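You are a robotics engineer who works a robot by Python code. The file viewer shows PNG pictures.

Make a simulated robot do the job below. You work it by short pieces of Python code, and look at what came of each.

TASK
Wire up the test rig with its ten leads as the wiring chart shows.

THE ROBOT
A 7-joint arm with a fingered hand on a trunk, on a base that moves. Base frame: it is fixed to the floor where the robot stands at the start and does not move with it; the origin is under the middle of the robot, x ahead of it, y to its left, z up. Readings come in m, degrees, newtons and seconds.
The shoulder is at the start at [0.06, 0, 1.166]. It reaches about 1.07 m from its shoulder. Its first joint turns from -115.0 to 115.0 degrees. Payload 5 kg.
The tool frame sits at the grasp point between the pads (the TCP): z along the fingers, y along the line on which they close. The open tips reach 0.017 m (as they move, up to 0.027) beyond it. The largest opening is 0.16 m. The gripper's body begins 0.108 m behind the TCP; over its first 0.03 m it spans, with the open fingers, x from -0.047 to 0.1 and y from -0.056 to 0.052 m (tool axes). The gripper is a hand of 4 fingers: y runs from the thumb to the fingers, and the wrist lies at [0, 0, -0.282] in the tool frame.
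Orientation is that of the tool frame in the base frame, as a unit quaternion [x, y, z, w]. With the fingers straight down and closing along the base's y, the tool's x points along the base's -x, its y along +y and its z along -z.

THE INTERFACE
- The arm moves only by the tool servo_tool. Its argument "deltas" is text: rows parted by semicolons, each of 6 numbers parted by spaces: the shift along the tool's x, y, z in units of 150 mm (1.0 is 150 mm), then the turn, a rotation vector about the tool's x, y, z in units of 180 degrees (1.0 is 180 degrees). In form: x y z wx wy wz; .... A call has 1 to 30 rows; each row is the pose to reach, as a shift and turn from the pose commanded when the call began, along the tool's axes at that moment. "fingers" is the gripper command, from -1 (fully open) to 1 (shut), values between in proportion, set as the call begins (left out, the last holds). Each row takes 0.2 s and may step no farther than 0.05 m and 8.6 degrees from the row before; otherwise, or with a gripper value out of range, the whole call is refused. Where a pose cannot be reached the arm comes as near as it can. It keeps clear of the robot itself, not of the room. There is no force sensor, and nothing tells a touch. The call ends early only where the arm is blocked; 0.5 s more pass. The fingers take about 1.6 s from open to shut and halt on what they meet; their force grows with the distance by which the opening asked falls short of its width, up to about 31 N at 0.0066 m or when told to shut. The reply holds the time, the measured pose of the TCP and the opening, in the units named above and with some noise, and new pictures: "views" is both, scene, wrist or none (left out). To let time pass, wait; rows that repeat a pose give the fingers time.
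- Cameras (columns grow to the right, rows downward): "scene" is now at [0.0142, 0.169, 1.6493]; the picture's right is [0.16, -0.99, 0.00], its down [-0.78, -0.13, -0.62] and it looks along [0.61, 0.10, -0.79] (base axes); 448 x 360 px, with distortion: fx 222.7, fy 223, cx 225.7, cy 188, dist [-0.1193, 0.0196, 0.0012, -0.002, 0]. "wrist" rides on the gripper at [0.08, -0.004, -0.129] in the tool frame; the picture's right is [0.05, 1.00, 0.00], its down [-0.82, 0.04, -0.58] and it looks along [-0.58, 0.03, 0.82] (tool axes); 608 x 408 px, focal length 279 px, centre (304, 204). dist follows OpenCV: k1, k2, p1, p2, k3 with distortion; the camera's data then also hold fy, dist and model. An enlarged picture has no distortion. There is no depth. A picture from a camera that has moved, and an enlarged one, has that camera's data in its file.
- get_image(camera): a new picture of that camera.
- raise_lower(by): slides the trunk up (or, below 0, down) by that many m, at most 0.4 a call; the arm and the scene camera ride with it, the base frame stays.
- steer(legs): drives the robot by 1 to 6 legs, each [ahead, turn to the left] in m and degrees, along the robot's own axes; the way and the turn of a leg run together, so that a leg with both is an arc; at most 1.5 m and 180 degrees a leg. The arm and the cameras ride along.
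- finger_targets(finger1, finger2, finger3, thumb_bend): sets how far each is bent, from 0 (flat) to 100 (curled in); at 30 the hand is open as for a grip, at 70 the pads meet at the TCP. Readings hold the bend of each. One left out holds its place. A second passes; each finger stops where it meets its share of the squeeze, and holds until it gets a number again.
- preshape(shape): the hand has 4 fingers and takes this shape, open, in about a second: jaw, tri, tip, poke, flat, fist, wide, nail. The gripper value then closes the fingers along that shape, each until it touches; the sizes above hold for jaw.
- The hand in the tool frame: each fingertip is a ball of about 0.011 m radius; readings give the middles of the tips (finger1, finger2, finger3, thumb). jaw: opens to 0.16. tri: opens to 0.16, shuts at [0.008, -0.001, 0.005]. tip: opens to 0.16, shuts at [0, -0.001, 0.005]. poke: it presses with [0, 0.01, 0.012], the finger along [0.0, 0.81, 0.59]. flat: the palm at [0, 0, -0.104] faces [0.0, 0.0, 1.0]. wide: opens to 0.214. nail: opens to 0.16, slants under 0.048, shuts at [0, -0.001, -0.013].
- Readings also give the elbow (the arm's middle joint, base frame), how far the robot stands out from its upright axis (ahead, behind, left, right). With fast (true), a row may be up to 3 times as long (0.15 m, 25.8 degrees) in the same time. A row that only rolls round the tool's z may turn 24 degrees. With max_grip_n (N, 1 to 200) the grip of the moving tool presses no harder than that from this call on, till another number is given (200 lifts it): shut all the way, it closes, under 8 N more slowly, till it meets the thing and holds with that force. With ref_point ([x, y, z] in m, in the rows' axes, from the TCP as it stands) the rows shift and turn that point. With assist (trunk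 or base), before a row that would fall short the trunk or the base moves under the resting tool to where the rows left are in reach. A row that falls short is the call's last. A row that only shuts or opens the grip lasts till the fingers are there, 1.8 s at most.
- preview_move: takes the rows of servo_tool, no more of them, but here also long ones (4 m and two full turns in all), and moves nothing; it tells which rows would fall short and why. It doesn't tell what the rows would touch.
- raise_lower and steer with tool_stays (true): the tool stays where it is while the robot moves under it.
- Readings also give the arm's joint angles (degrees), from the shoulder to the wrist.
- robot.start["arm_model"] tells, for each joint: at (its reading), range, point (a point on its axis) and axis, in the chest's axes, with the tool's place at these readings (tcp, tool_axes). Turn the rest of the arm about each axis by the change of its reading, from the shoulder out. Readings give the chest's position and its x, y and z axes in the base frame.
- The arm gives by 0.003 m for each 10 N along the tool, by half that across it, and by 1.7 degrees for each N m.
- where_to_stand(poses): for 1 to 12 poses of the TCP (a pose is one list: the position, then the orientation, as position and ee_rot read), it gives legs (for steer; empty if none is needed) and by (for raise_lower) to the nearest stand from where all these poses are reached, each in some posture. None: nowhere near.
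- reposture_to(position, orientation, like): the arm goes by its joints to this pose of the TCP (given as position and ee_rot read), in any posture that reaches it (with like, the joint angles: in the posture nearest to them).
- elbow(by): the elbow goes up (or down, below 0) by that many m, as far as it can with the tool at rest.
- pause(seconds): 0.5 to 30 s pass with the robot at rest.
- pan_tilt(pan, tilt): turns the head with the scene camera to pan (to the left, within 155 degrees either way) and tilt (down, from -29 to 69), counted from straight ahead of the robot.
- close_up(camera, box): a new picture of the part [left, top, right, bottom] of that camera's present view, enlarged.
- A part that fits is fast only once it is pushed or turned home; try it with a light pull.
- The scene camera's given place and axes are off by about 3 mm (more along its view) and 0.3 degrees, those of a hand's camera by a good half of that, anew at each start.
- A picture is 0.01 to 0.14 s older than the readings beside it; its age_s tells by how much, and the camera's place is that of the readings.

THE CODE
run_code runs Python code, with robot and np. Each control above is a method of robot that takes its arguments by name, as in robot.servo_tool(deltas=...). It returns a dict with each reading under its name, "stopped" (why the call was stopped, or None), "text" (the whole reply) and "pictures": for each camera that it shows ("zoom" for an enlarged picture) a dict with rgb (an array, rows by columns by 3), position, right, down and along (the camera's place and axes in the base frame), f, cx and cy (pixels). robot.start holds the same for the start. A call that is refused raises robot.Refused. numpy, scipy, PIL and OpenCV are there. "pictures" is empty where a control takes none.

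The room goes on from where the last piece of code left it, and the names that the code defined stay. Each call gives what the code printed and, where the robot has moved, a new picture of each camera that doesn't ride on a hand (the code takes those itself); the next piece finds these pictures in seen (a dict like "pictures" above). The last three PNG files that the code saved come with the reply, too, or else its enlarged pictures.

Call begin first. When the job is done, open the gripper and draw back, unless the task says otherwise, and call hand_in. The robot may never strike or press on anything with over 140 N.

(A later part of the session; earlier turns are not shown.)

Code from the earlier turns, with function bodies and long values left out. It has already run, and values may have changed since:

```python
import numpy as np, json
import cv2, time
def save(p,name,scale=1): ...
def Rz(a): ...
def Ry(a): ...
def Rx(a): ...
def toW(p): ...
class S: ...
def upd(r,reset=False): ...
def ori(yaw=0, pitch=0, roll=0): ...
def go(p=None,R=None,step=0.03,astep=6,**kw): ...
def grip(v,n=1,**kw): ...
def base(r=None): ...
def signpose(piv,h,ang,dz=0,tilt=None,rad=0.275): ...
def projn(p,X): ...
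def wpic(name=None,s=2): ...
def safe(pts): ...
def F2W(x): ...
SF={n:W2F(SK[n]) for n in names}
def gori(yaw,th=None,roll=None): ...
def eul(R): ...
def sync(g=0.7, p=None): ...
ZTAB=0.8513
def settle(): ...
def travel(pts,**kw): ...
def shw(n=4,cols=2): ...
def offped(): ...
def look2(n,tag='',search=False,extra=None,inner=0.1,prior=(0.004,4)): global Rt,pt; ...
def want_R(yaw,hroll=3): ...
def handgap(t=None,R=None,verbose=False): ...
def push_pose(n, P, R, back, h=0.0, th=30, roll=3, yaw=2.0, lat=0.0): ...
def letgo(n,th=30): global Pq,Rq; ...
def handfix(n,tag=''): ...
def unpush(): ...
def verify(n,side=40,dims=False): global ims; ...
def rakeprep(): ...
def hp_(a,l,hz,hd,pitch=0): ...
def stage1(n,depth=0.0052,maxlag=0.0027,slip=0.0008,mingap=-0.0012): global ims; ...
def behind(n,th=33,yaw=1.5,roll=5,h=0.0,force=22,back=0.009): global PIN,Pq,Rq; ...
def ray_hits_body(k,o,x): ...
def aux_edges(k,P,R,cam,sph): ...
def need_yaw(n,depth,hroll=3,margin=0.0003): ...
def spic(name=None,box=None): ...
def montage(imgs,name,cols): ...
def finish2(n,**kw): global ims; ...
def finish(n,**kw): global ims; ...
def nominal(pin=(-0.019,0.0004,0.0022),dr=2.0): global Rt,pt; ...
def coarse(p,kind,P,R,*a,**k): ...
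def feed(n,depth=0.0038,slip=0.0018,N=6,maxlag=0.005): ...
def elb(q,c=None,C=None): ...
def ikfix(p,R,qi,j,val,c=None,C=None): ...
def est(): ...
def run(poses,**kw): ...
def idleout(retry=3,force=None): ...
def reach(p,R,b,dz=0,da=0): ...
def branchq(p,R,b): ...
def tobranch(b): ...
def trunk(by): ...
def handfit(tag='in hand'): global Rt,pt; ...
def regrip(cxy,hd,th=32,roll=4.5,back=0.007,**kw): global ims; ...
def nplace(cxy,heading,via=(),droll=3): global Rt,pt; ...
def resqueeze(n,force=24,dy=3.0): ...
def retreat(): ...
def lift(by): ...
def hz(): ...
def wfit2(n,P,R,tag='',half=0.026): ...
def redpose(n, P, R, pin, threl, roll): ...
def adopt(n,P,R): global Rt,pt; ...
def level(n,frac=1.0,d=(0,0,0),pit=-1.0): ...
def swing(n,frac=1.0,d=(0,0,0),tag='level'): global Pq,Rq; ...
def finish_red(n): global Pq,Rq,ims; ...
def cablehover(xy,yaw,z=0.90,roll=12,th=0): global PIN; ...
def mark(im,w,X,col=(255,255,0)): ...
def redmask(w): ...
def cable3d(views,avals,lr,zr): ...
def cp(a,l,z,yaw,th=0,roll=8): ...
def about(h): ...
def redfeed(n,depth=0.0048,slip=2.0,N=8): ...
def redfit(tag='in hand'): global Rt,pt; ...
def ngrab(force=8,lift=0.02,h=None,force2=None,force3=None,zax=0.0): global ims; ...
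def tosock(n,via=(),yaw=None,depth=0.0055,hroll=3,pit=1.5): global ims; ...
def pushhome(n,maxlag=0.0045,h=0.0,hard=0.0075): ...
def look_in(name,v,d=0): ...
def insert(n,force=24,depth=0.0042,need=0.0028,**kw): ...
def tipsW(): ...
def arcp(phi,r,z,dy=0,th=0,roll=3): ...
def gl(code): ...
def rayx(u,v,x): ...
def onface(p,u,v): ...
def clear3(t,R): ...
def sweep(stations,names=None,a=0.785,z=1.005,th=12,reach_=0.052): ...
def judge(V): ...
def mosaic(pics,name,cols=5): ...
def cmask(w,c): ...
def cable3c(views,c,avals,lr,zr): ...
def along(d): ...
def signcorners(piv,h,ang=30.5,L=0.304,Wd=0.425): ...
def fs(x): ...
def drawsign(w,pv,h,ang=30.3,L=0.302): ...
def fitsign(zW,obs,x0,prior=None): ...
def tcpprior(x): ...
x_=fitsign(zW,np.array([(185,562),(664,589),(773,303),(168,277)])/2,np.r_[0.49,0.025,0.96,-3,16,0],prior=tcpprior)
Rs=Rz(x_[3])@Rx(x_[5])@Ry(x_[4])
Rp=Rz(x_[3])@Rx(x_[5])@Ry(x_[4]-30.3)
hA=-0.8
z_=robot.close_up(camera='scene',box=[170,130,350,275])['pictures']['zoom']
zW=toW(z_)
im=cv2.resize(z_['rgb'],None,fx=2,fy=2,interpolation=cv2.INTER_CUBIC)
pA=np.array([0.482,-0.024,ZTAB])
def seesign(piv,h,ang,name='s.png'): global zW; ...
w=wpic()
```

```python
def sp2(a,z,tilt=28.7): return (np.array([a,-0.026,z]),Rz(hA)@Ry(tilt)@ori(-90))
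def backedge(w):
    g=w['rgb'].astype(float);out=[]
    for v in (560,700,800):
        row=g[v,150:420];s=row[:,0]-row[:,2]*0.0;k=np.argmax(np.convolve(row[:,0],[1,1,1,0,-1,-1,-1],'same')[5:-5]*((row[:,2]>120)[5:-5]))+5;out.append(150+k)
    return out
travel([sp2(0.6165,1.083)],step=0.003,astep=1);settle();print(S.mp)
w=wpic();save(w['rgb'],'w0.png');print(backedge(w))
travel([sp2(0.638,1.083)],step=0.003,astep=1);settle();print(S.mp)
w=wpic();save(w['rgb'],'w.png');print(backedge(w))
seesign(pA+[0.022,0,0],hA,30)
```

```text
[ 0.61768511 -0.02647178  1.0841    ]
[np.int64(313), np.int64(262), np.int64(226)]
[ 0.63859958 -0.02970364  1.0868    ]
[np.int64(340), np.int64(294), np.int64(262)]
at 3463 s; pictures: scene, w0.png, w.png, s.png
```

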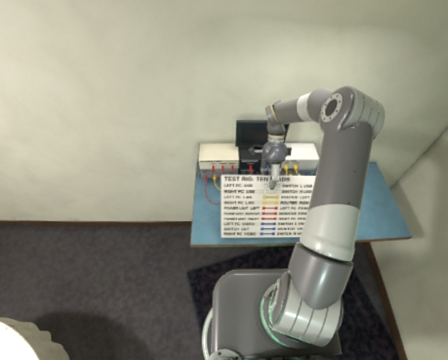

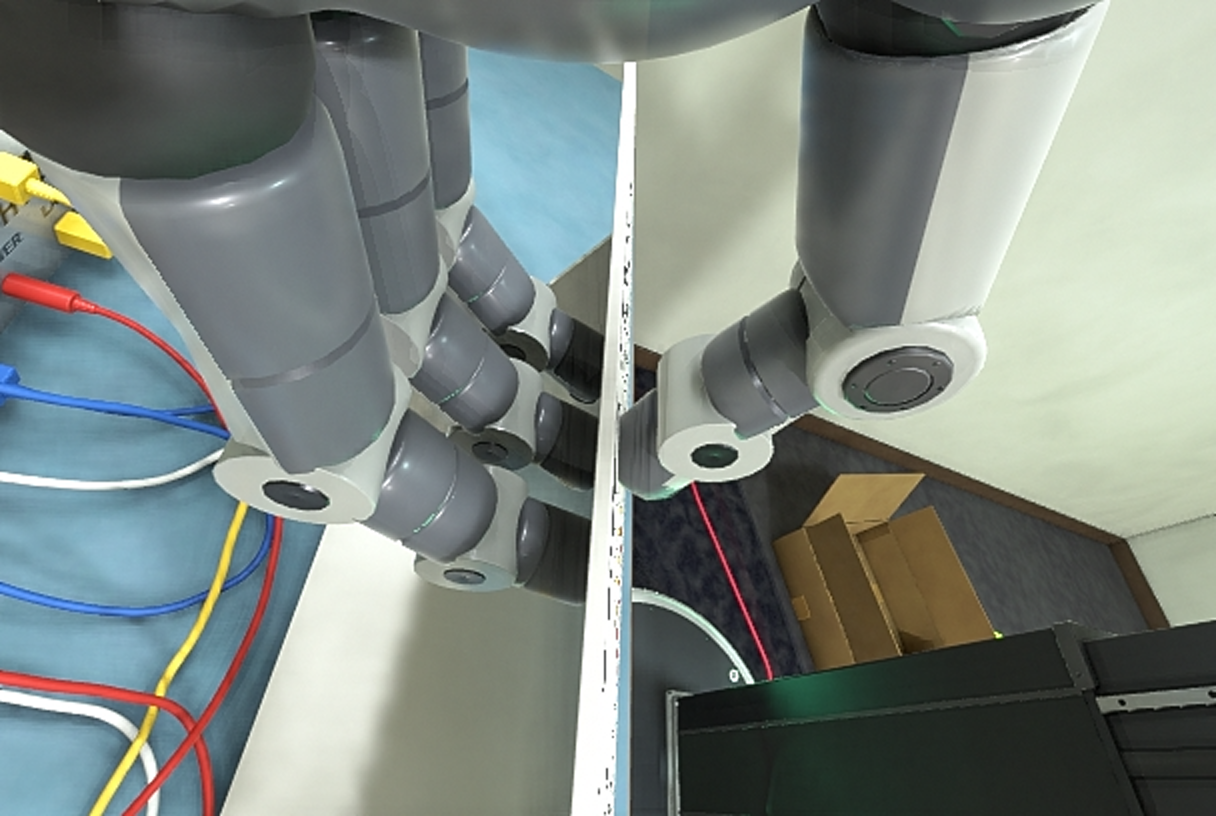

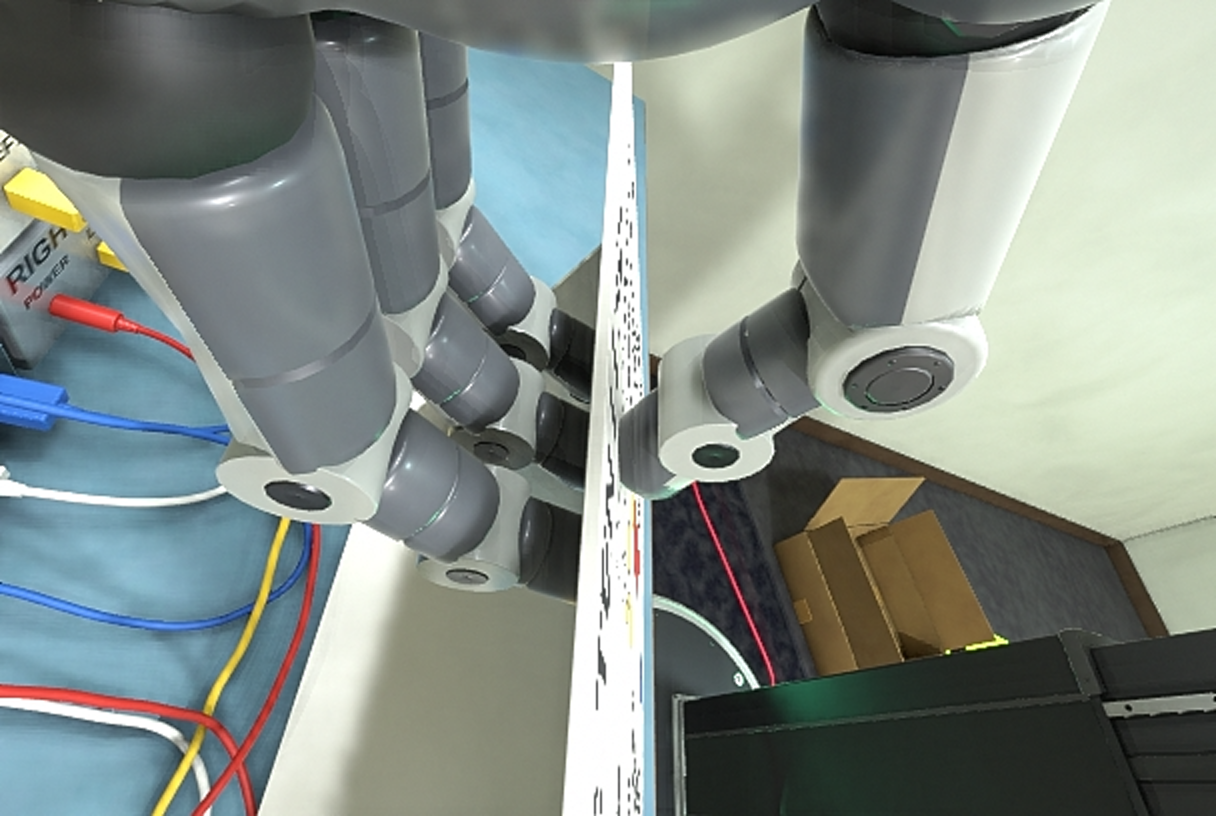

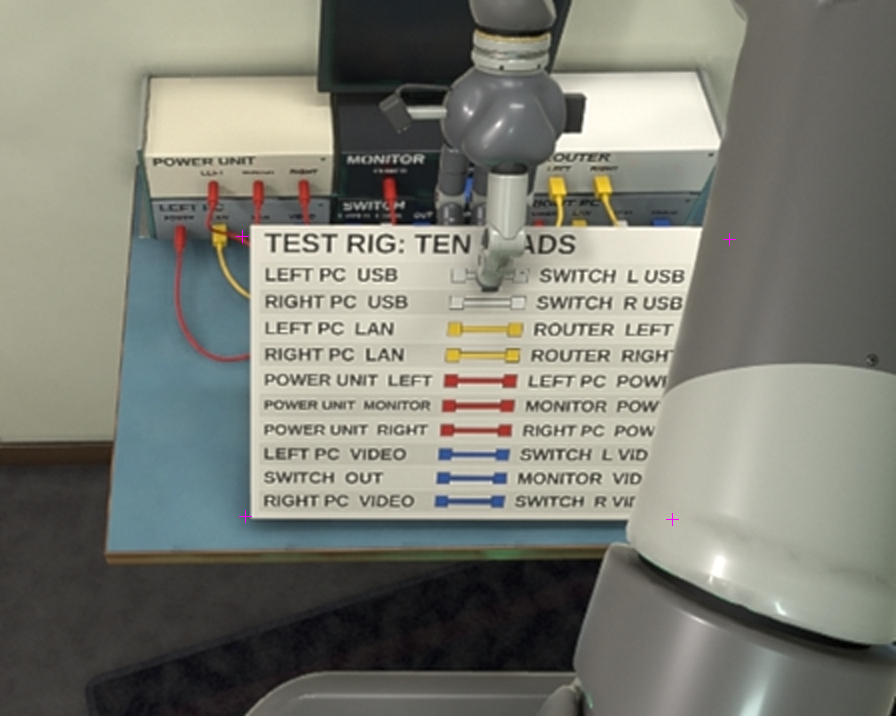

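```python
travel([sp2(0.6185,1.0835)],step=0.003,astep=1);settle();print(S.mp)
w=wpic();save(w['rgb'],'w0.png');print(backedge(w))
grip(0.85,2);grip(0.2,2);settle()
w=wpic();print(backedge(w))
go(S.p+S.R@[0,0,-0.085],step=0.008);settle();est()
w=wpic();save(w['rgb'],'w.png')
seesign(pA+[0.003,0,0],hA,30.3)
```

```text
[ 0.61906481 -0.0274849   1.0849    ]
[np.int64(311), np.int64(261), np.int64(224)]
[np.int64(323), np.int64(258), np.int64(221)]
q [19.4, 49.4, 26.4, 78.8, -50.1, 103.5, -22.1] elbow [ 0.448 -0.082  1.577] p [ 0.659 -0.027  1.158]
at 3471 s; pictures: scene, w0.png, w.png, s.png
```

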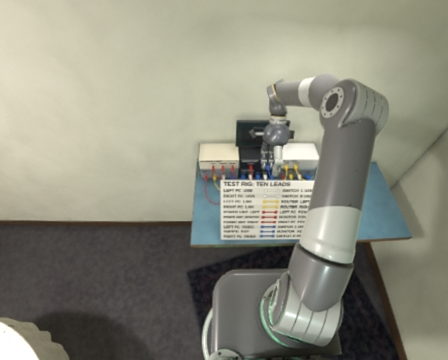

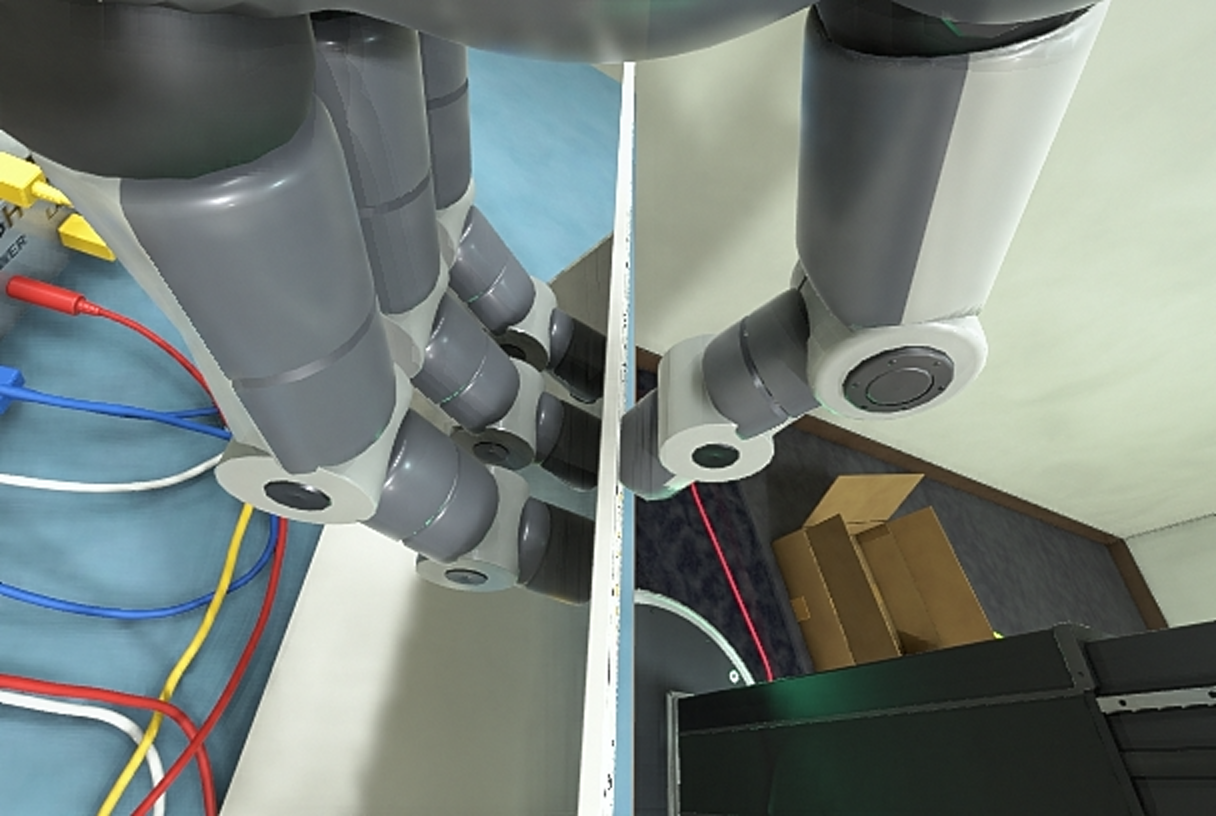

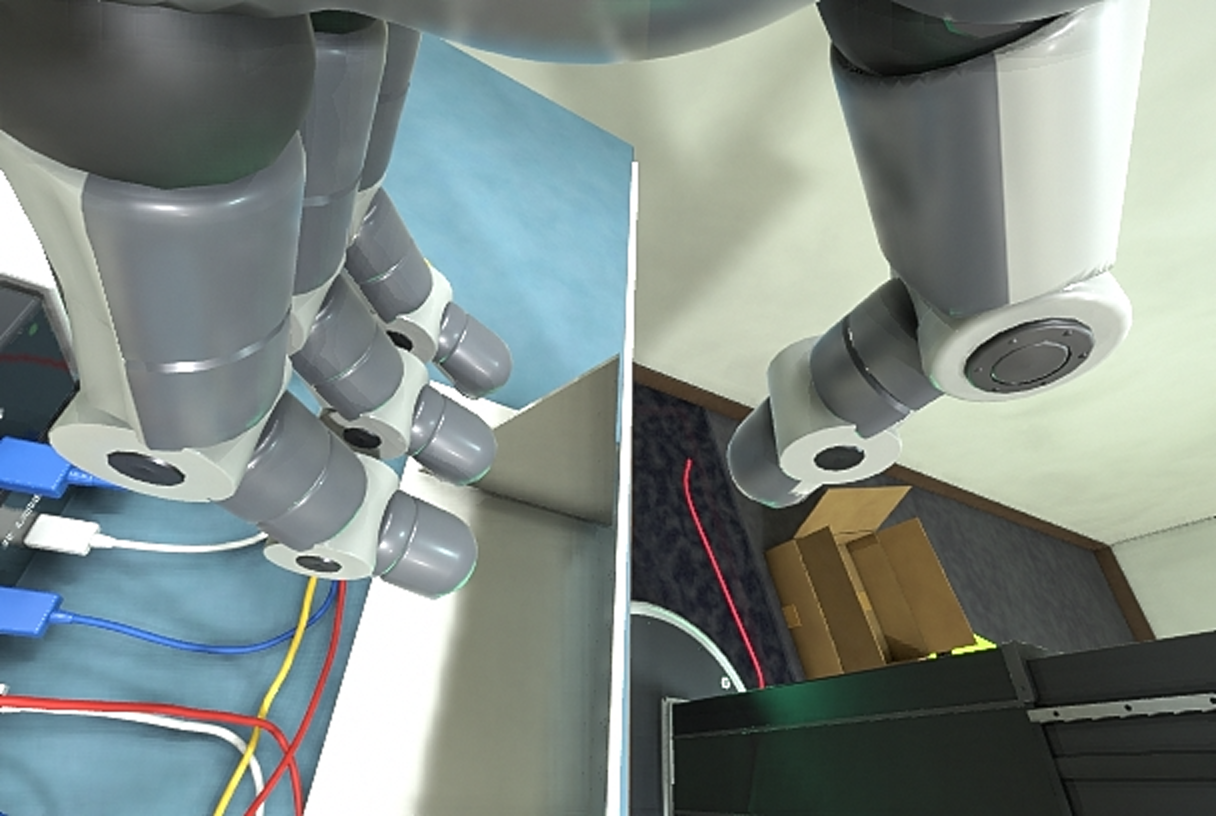

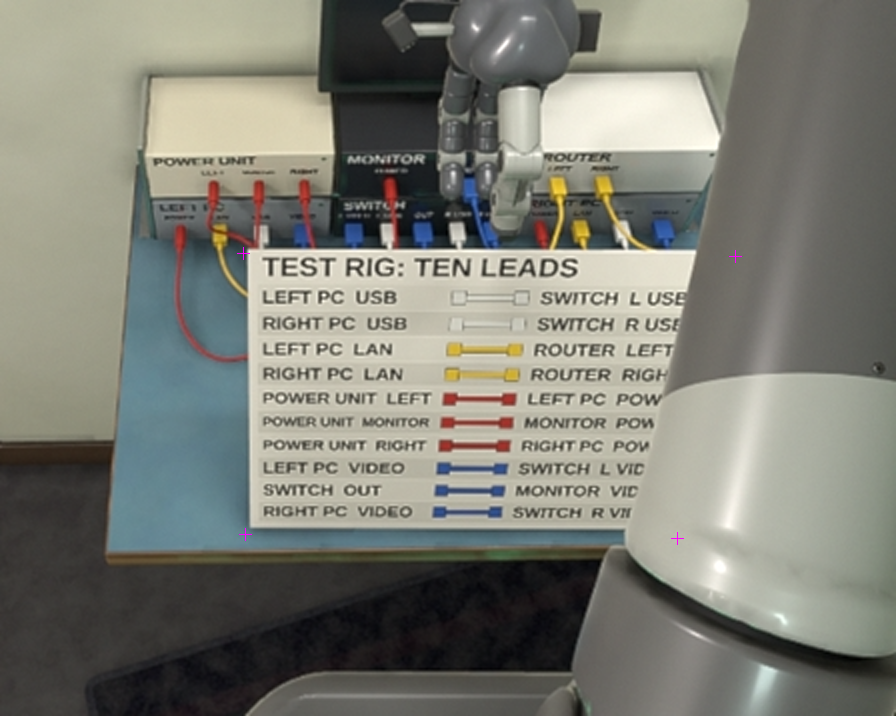

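```python
travel([(np.array([0.64,-0.03,1.25]),Ry(10)@ori(-90))],step=0.02)
r=robot.steer(legs=[[-0.16,0]]);upd(r,True);print(r['stopped'],base())
travel([(np.array([0.46,-0.03,1.24]),gori(-45,5,0)),(np.array([0.45,-0.03,1.22]),gori(0,15,0))],step=0.03);est()
trunk(-0.25)
upd(robot.preshape(shape='tip'));print(S.last['fingertips'])
pts=[(np.array([0.43,-0.026,1.05]),gori(0,35,0)),(np.array([0.44,-0.026,0.93]),gori(0,35,0)),(np.array([0.46,-0.026,0.885]),gori(0,35,0)),(np.array([0.57,-0.026,0.878]),gori(0,35,0))]
print(safe(pts))
travel(pts[:2],step=0.02);settle();sync(0.8);est()
w=wpic();save(drawsign(w,np.array([0.488,-0.026,ZTAB]),hA),'w.png')
```

```text
None (array([-0.06733838,  0.00755402,  0.        ]), -0.29999999999999716)
q [55.9, 9.6, 53.3, 127.9, -21.8, 36.8, -93.8] elbow [ 0.065 -0.044  1.732] p [ 0.45 -0.03  1.22]
trunk [-0.712, 0.278] None [2.4 0.9 6.5]
[[0.0291, 0.1218, -0.0126], [0.0005, 0.0899, 0.0063], [-0.0293, 0.1217, -0.0117], [0.001, -0.0891, 0.006]]
PREVIEW would fall short: row 2, 3, 4 (row 2: joint 4 at its end (1 is at the shoulder); short by 0.02 m and 0.0 degrees; another posture of the arm reaches the last pose; with assist the robot looks for a place from which the rows are in reach)
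False
PREVIEW would fall short: row 2 (row 2: joint 4 at its end (1 is at the shoulder); short by 0.02 m and 0.0 degrees; the last pose is in reach with the trunk moved by -0.05 m; with assist the robot looks for a place from which the rows are in reach)
Traceback (most recent call last):
  File "code368", line 9, in <module>
    travel(pts[:2],step=0.02);settle();sync(0.8);est()
    ~~~~~~^^^^^^^^^^^^^^^^^^^
  File "code139", line 23, in travel
    if not safe(pts): raise RuntimeError('not in reach')
                      ^^^^^^^^^^^^^^^^^^^^^^^^^^^^^^^^^^
RuntimeError: not in reach
at 3483 s; pictures: scene
```

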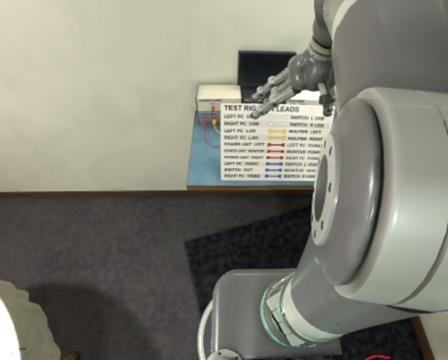

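```python
trunk(-0.2);est()
print(safe(pts))
```

```text
trunk [-0.512, 0.478] None [ 0.2 -1.  -0.8]
q [58.9, 3.0, 57.1, 63.3, -45.3, 124.4, -136.2] elbow [ 0.037 -0.011  1.287] p [ 0.453 -0.03   1.226]
True
at 3487 s; pictures: scene
```

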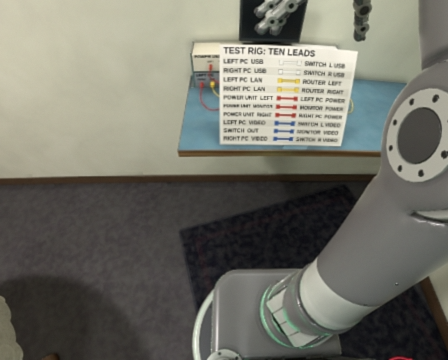

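```python
travel(pts[:2],step=0.02);settle();sync(0.8);est()
w=wpic();save(drawsign(w,np.array([0.488,-0.026,ZTAB]),hA),'w.png');print((tipsW()*1e3).round(1))
```

```text
q [93.3, 58.1, 125.0, 133.0, -95.2, 80.8, -57.7] elbow [ 0.002 -0.306  1.126] p [ 0.44  -0.027  0.929]
[[ 407.1   98.2  923.4]
 [ 442.5   63.6  923. ]
 [ 457.5   95.8  955.5]
 [ 442.7 -120.1  924.5]]
at 3493 s; pictures: scene, w.png
```

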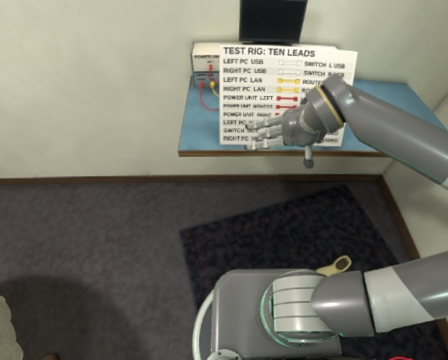

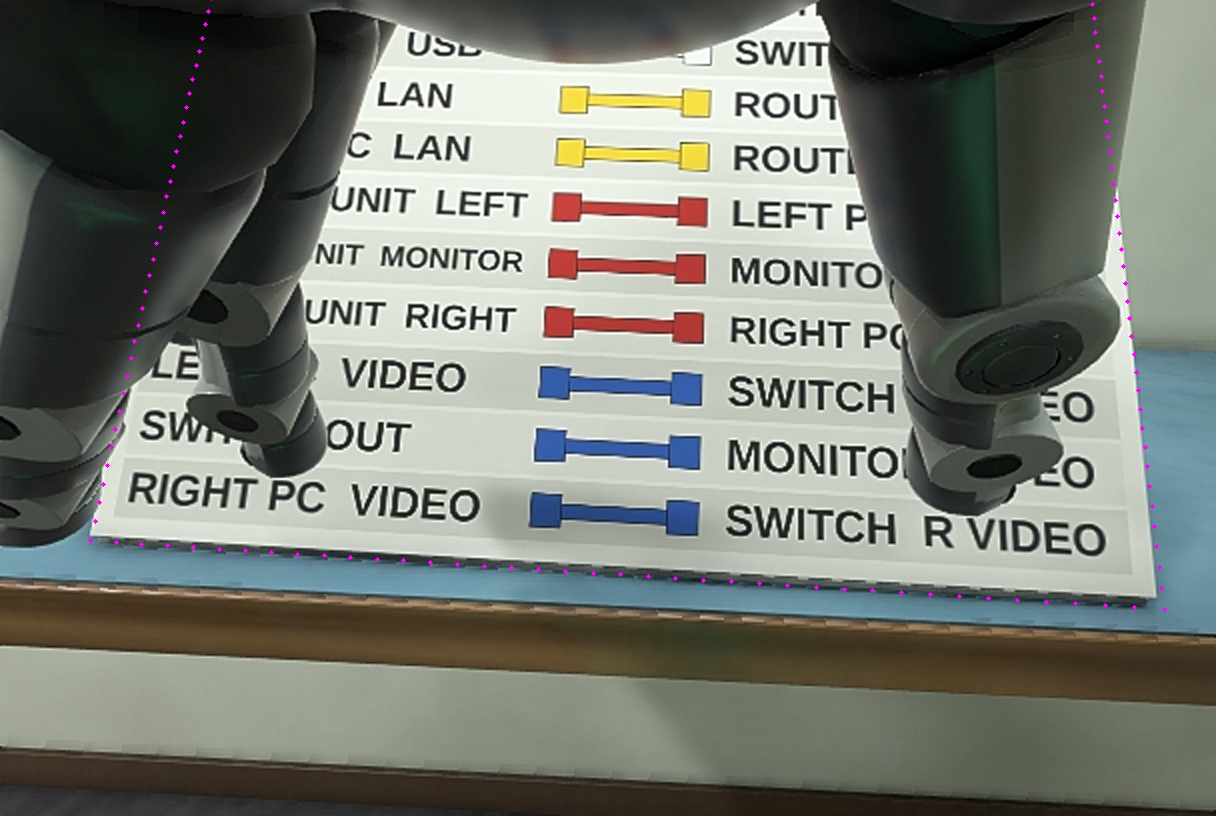

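```python
Rpush=gori(hA,35,0)
travel([(np.array([0.465,-0.025,0.885]),Rpush),(np.array([0.475,-0.025,0.878]),Rpush)],step=0.008);settle();sync(0.8);est();print((tipsW()*1e3).round(1))
ims=[]
for a_ in (0.495,0.515,0.535):
    go(np.array([a_,-0.025,0.878]),Rpush,step=0.003);settle()
    lag=S.mp-S.p;print(a_,(lag*1e3).round(1),(tipsW()[[1,3]]*1e3).round(1))
    w=wpic();ims.append(cv2.resize(drawsign(w,np.array([a_+0.003,-0.025,ZTAB]),hA),(608,408),interpolation=cv2.INTER_AREA))
    if lag[0]<-0.004: break
shw();est();spic('s.png',box=[160,20,400,212]);
```

```text
q [87.1, 58.0, 114.3, 133.2, -102.0, 75.3, -51.1] elbow [ 0.04  -0.306  1.123] p [ 0.476 -0.025  0.88 ]
[[ 443.6  100.1  875.9]
 [ 478.6   65.1  875.5]
 [ 494.1   97.1  907.9]
 [ 476.6 -118.6  877. ]]
0.495 [-2.6  0.9 -0.6] [[ 497.2   67.6  873. ]
 [ 492.5 -117.1  875.7]]
0.515 [-2.   0.8  0.8] [[ 517.4   65.8  873.6]
 [ 514.9 -115.4  874.3]]
0.535 [-4.  -0.7 -0.7] [[ 535.8   64.8  872.9]
 [ 532.3 -119.4  873.6]]
q [79.5, 57.1, 106.9, 125.2, -103.7, 73.1, -52.1] elbow [ 0.085 -0.299  1.123] p [ 0.535 -0.025  0.878]
at 3503 s; pictures: scene, a.png, s.png
```

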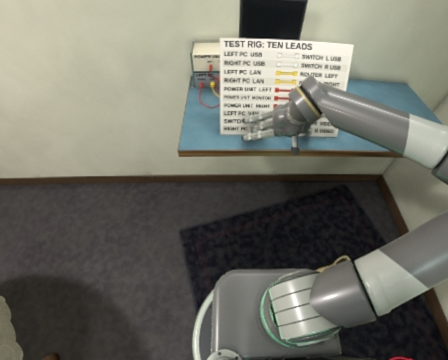

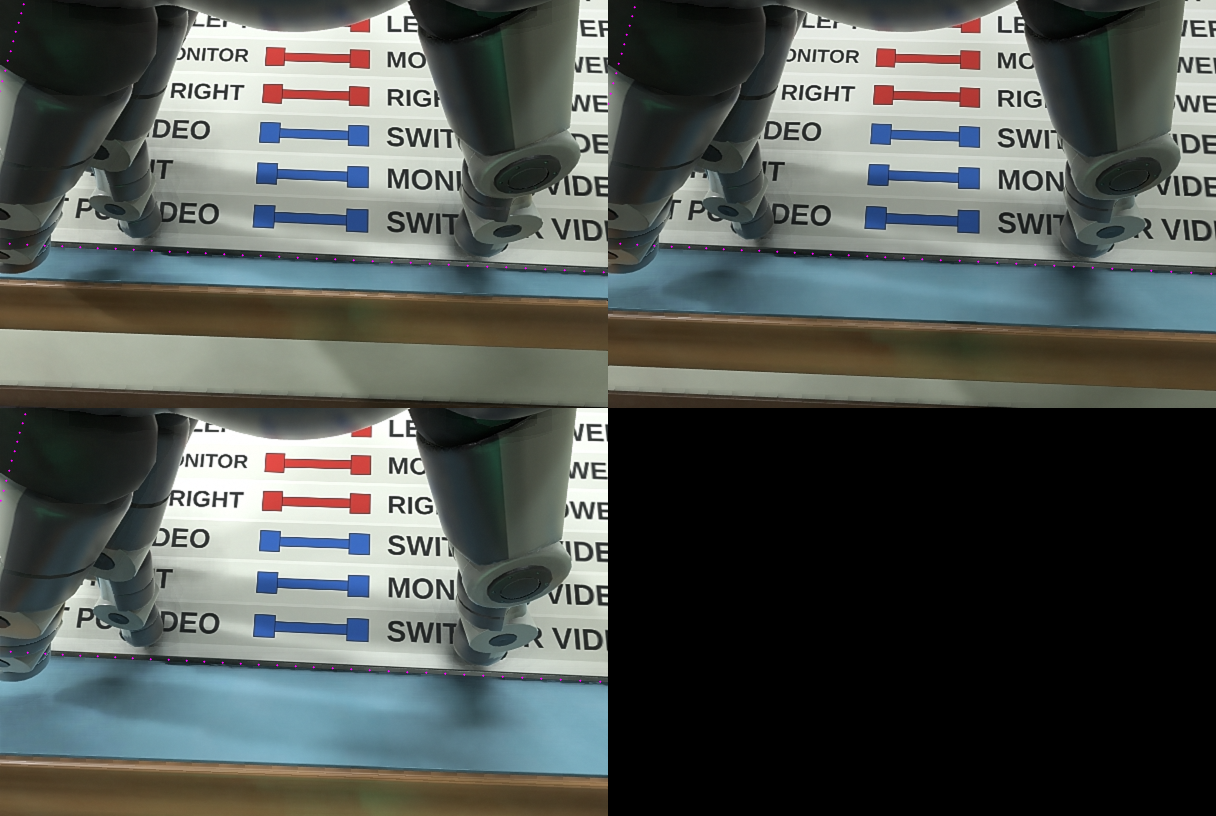

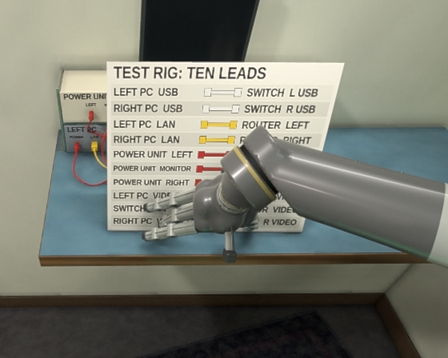

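```python
ims=[]
for a_ in (0.551,0.567):
    go(np.array([a_,-0.025,0.878]),Rpush,step=0.003);settle()
    lag=S.mp-S.p;print(a_,(lag*1e3).round(1),(tipsW()[[1,3]]*1e3).round(1))
    if lag[0]<-0.006: break
go(S.p+[-0.02,0,0.004],step=0.005);go(S.p+[-0.05,0,0.05],step=0.01);settle();sync(0.8);est()
w=wpic();save(drawsign(w,np.array([0.568,-0.025,ZTAB]),hA),'w.png')
```

```text
0.551 [-3.3  0.6  1. ] [[ 551.8   66.1  873.8]
 [ 549.2 -118.   875.2]]
0.567 [-3.   1.3  0.2] [[ 568.1   66.6  873.5]
 [ 565.4 -117.4  874.4]]
q [85.8, 55.0, 117.1, 125.5, -97.3, 78.1, -57.0] elbow [ 0.049 -0.296  1.14 ] p [ 0.496 -0.026  0.932]
at 3511 s; pictures: scene, w.png
```

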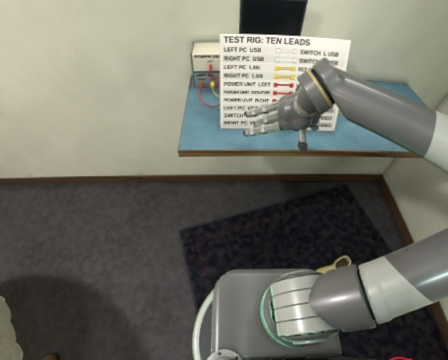

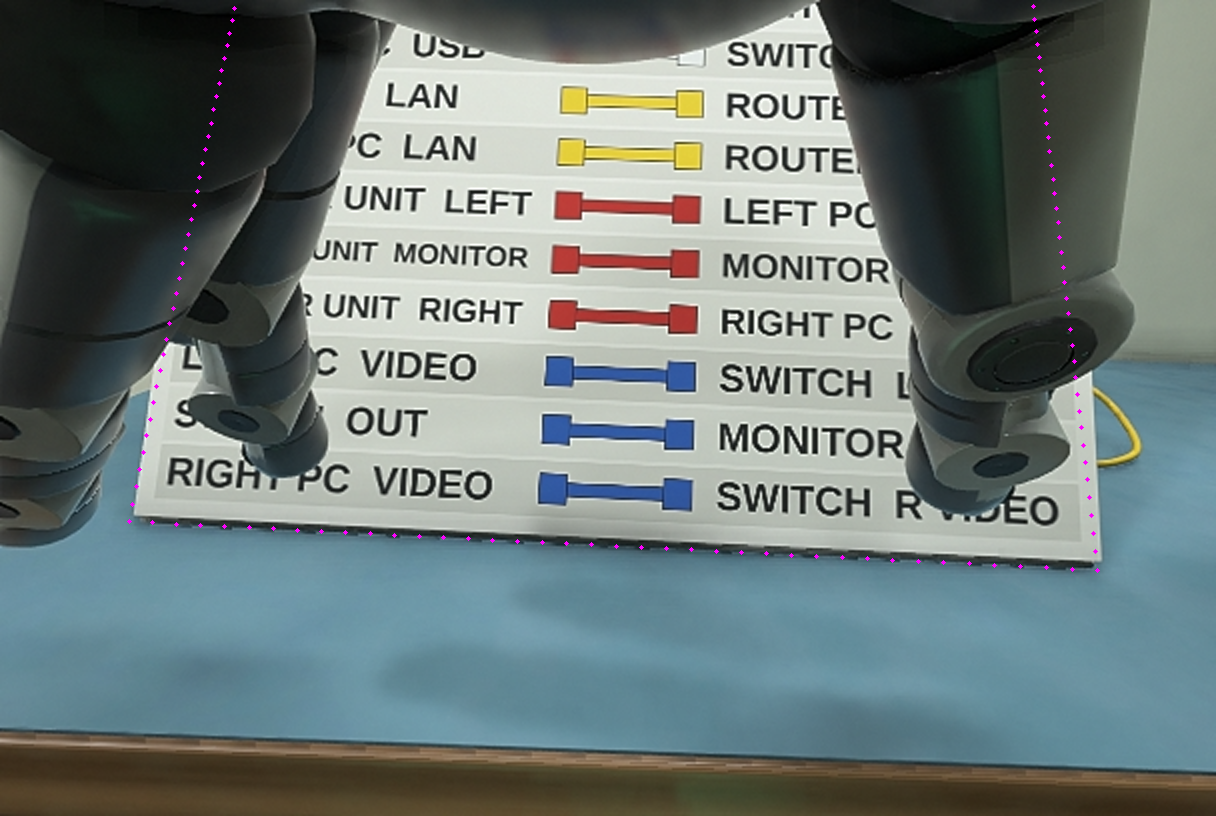

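```python
p0=toW(robot.start['pictures']['scene'])
im=cv2.resize(p0['rgb'],None,fx=3,fy=3,interpolation=cv2.INTER_CUBIC)
def projd(p,X):
    d=X-p['position'];c=np.stack([d@p['right'],d@p['down'],d@p['along']],-1)
    K=np.array([[p['f'],0,p['cx']],[0,p.get('fy',p['f']),p['cy']],[0,0,1.]])
    return cv2.projectPoints(c,np.zeros(3),np.zeros(3),K,np.array(p.get('dist',[0,0,0,0,0]),float))[0][:,0]
for pv_,c_ in (((0.598,-0.024),(255,0,255)),((0.568,-0.027),(0,255,0))):
    for u in projd(p0,signcorners(np.array([*pv_,ZTAB]),-0.8,30.3,0.301)): cv2.drawMarker(im,(int(3*u[0]+1),int(3*u[1]+1)),c_,0,10,1)
save(im,'s0.png')
travel([(np.array([0.46,-0.03,1.05]),gori(0,30,0)),(np.array([0.46,-0.03,1.2]),gori(0,15,0))],step=0.025)
lift(0.27)
r=robot.steer(legs=[[0.16,0]]);upd(r,True);print(r['stopped'],base());est()
pts=[(np.array([0.72,-0.03,1.25]),gori(0,8,3)),(np.array([0.81,-0.03,1.16]),gori(0,5,3)),(np.array([0.81,-0.03,1.07]),gori(0,5,3))]
print(safe(pts+[(np.array([0.81,0.27,1.07]),gori(0,5,3)),(np.array([0.81,-0.28,1.07]),gori(0,5,3))]))
travel(pts[:2],step=0.025);settle();sync(0.8);est()
w=wpic();save(w['rgb'],'w.png')
```

```text
trunk [-0.782, 0.208] None [ 0.46  -0.03   1.467]
None (array([0.0905003, 0.0099527, 0.       ]), -0.10000000000000142)
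q [75.3, 25.8, 107.6, 68.9, -78.9, 128.5, -117.0] elbow [ 0.226 -0.136  1.525] p [ 0.623 -0.029  1.466]
True
q [42.3, 54.1, 78.3, 68.8, -85.4, 106.2, -99.4] elbow [ 0.409 -0.174  1.392] p [ 0.807 -0.03   1.166]
at 3524 s; pictures: scene, s0.png, w.png
```

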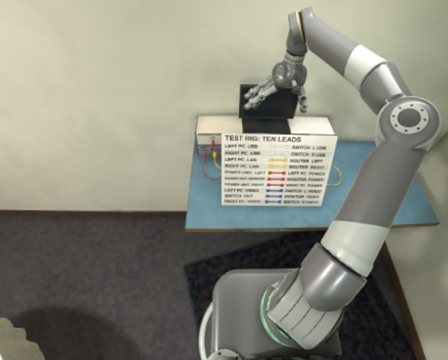

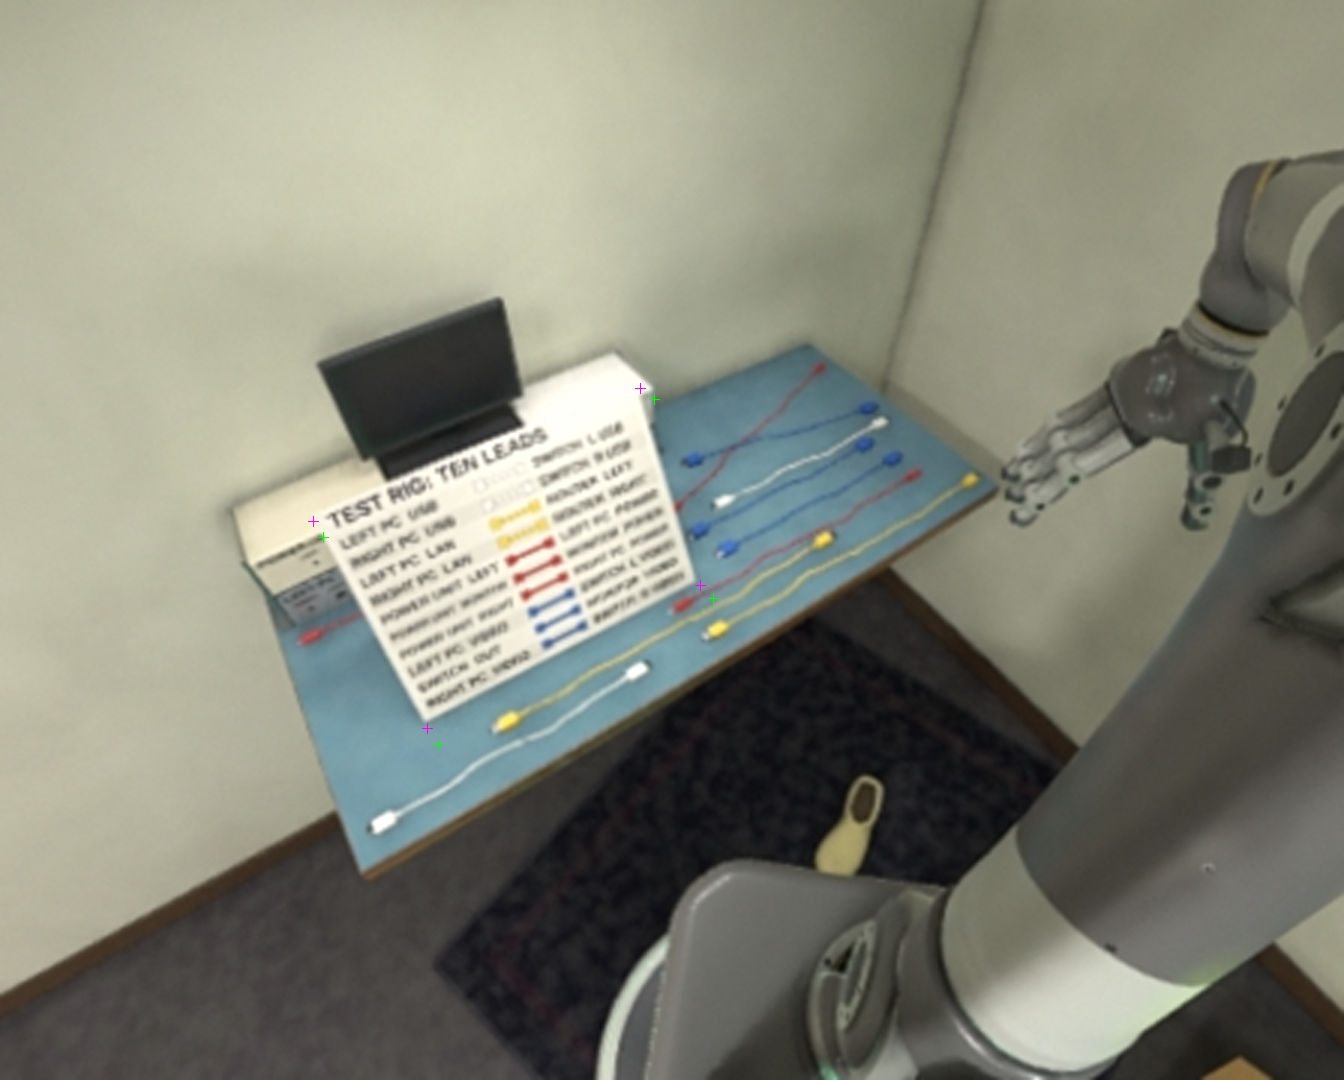

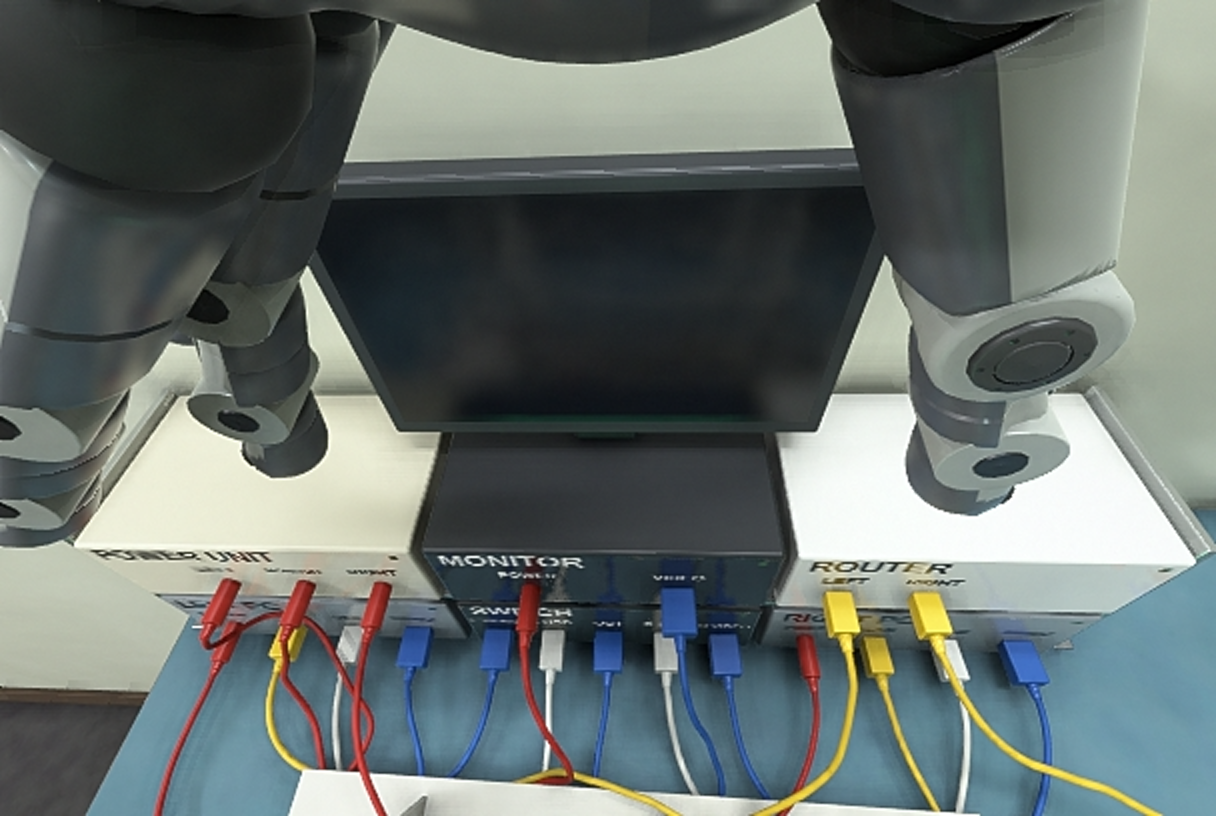

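```python
travel(pts[2:],step=0.015);settle();est()
w=wpic();save(w['rgb'],'w.png')
V3=sweep([0.02,0.07,0.12,0.17,0.22,0.27,-0.03,-0.08,-0.13,-0.18,-0.23,-0.28],a=0.81,z=1.07,th=5,reach_=0.075)
res3,pics3=judge(V3);mosaic(pics3,'m.png');est()
```

```text
q [44.9, 61.1, 77.9, 77.6, -87.7, 95.7, -90.2] elbow [ 0.419 -0.204  1.353] p [ 0.81 -0.03  1.07]
PU_L   3 shoulder [ 0.4  0.  -0.1] [-0.1 -0.1 -0. ] 313/341
PU_M   3 shoulder [0.3 0.1 0. ] [-0.6  0.1 -0. ] 320/344
PU_R   3 shoulder [ 0.3 -0.   0. ] [ 0.6 -0.  -0. ] 325/348
LP_P   2 shoulder [ 0.1 -0.1 -0.3] [-0. -1.  0.] 221/236
LP_L   3 shoulder [-0.4 -0.1 -0.1] [-0.   0.6 -1.4] 302/338
LP_U   3 shoulder [-0.5  0.   0.3] [-0.1 -0.5 -1.5] 273/326
LP_V   3 shoulder [-0.5 -0.1  0. ] [ 0.5 -0.3 -0.4] 303/390
SW_LV  3 shoulder [-0.7  0.2  0.2] [-0.4 -1.  -0.3] 363/418
SW_LU  3 shoulder [-0.2  0.1  0.1] [-0.  -0.7 -2. ] 255/309
M_P    3 shoulder [ 0.2 -0.   0.4] [0. 0. 0.] 327/344
SW_O   3 shoulder [-0.3  0.2  0.2] [-0.2 -0.4 -0.1] 354/416
M_V    3 shoulder [-0.2  0.2  0.3] [ 0.4 -0.8 -0.3] 401/446
SW_RU  3 shoulder [-0.3  0.2  0.5] [ 0.2 -0.4 -0.2] 295/355
SW_RV  3 shoulder [-0.7 -0.3  0.2] [2.2 0.3 0.9] 331/420
R_L    3 shoulder [-0.4  0.3 -0.1] [-1.  -1.4  0.4] 360/387
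RP_P   3 shoulder [0.1 0.  0.5] [-0.2 -0.7  0. ] 286/328
RP_L   3 shoulder [-0.3  0.2  0.2] [0.2 0.8 0.6] 312/365
RP_U   3 shoulder [-0.5  0.2  0.9] [0.1 0.  1.9] 311/369
R_R    3 shoulder [-0.2  0.2  0.4] [-0.   0.7 -0.6] 352/388
RP_V   2 shoulder [-0.4  0.1  0.8] [-0.2  1.5 -0.2] 199/278
q [53.3, 64.4, 70.7, 56.3, -86.9, 102.1, -123.1] elbow [ 0.394 -0.25   1.329] p [ 0.81 -0.28  1.07]
at 3548 s; pictures: scene, w.png, m.png
```

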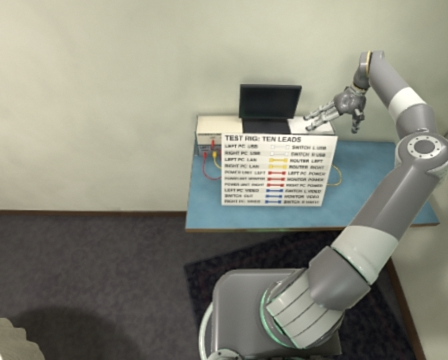

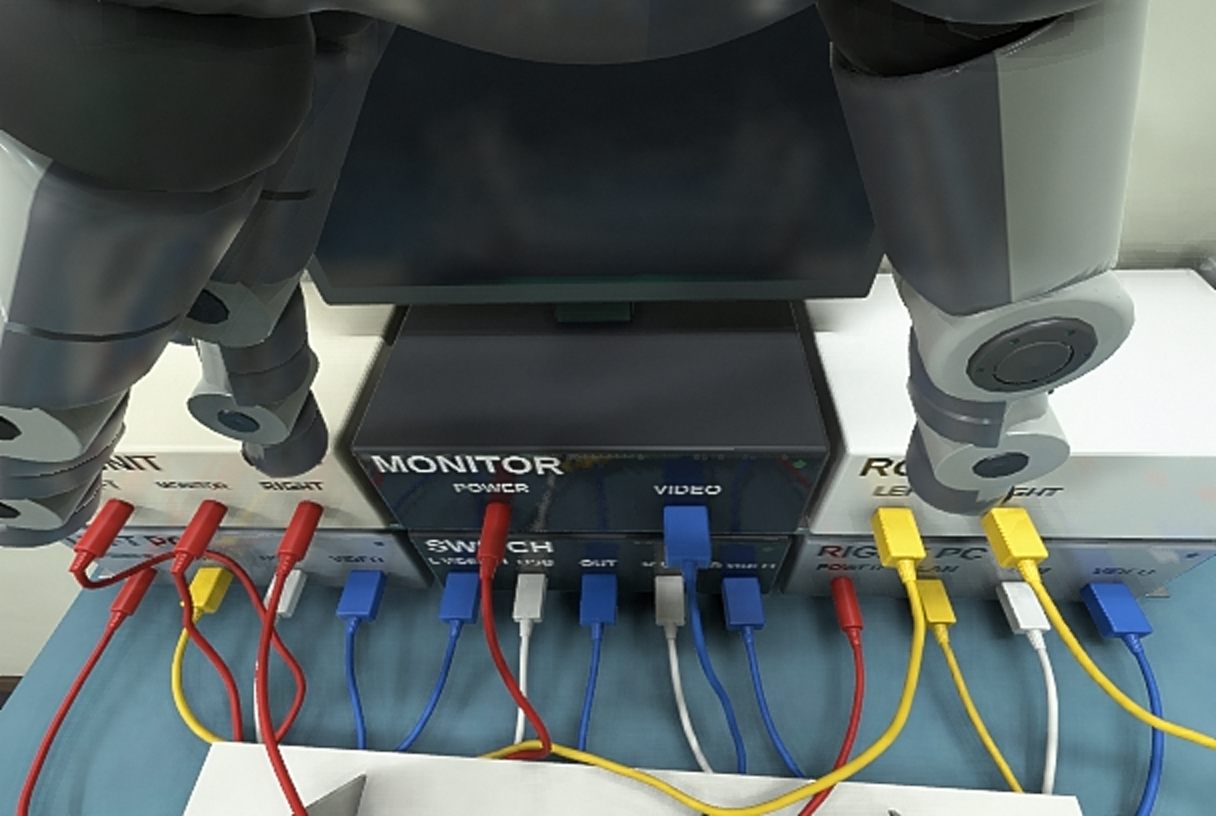

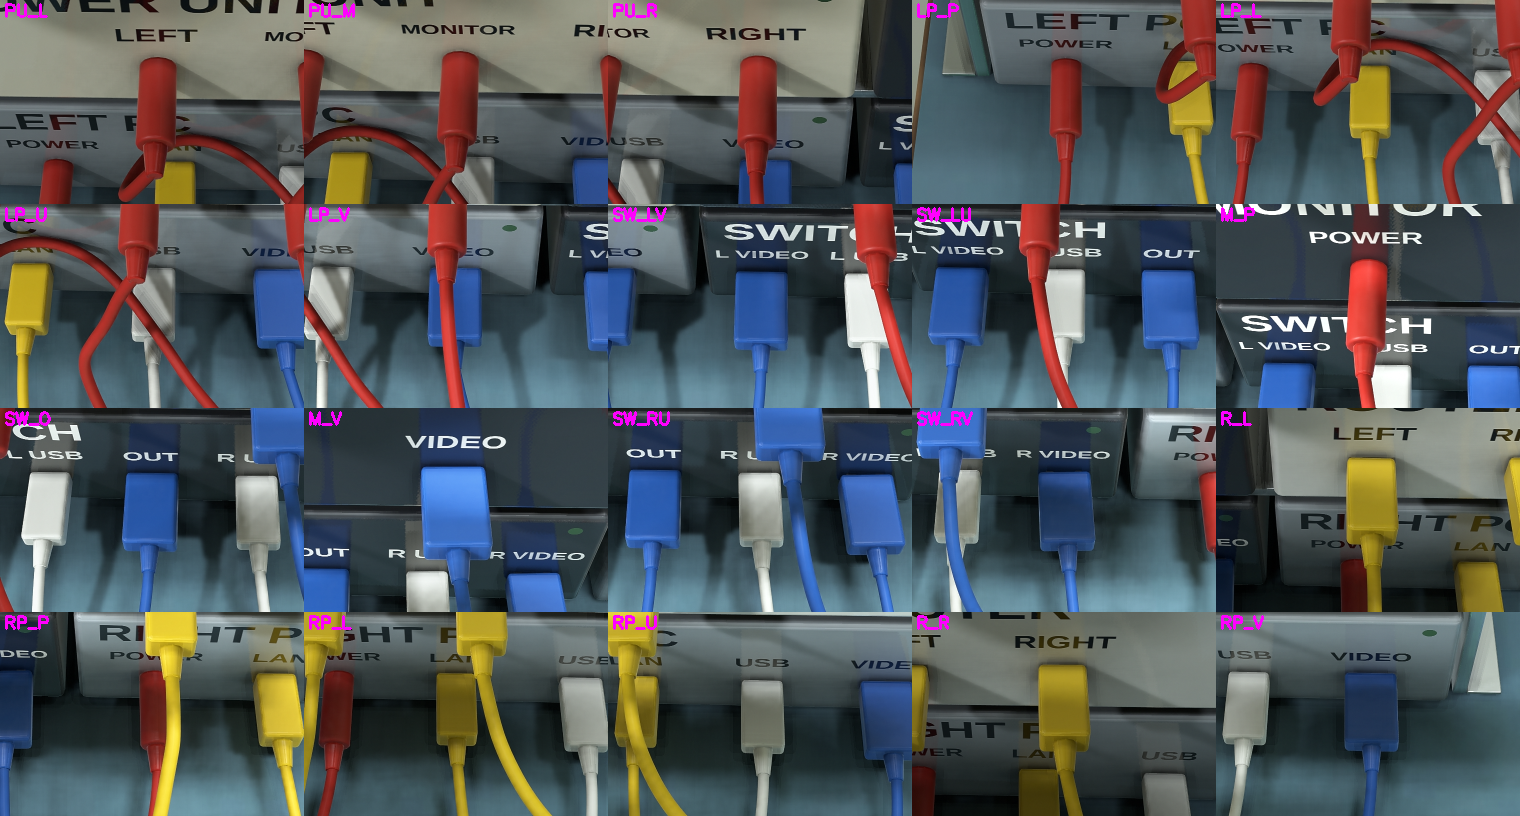

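```python
travel([(np.array([0.81,-0.28,1.18]),gori(0,5,3)),(np.array([0.66,-0.30,1.25]),gori(-10,10,0))],step=0.025);settle();est()
z_=robot.close_up(camera='scene',box=[185,105,345,234])['pictures']['zoom'];zW=toW(z_);im=cv2.resize(z_['rgb'],None,fx=3,fy=3,interpolation=cv2.INTER_CUBIC)
for u in projn(zW,signcorners(np.array([0.568,-0.027,ZTAB]),-0.8,30.3,0.301)): cv2.drawMarker(im,(int(3*u[0]+1),int(3*u[1]+1)),(0,255,0),0,12,1)
for k in ('PU_L','LP_P'):
    u=projn(zW,F2W(SF[k]));cv2.drawMarker(im,(int(3*u[0]+1),int(3*u[1]+1)),(0,255,255),0,12,1)
save(im,'s.png')
sc=8;x0,y0=70,110
im=cv2.resize(p0['rgb'][y0:260,x0:250],None,fx=sc,fy=sc,interpolation=cv2.INTER_CUBIC)
def mk(X,c):
    for u in projd(p0,np.atleast_2d(X)): cv2.drawMarker(im,(int(sc*(u[0]-x0+0.5)),int(sc*(u[1]-y0+0.5))),c,0,14,1)
mk(signcorners(np.array([0.598,-0.024,ZTAB]),-0.8,30.3,0.301),(255,0,255))
mk(np.array([F2W(SF[k]) for k in ('PU_L','LP_P','LP_L')]),(0,255,255))
save(im,'s0.png')
import os;print(len(os.listdir('pics')),sorted(os.listdir('pics'))[:20])
```

```text
q [82.8, 44.2, 88.5, 79.4, -79.0, 104.5, -114.2] elbow [ 0.225 -0.256  1.448] p [ 0.66 -0.3   1.25]
7694 ['000_scene.json', '000_scene.png', '000_wrist.json', '000_wrist.png', '001_scene.json', '001_scene.png', '002_zoom.json', '002_zoom.png', '003_zoom.json', '003_zoom.png', '004_wrist.json', '004_wrist.png', '005_scene.json', '005_scene.png', '006_zoom.json', '006_zoom.png', '007_zoom.json', '007_zoom.png', '008_zoom.json', '008_zoom.png']
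at 3552 s; pictures: scene, s.png, s0.png
```

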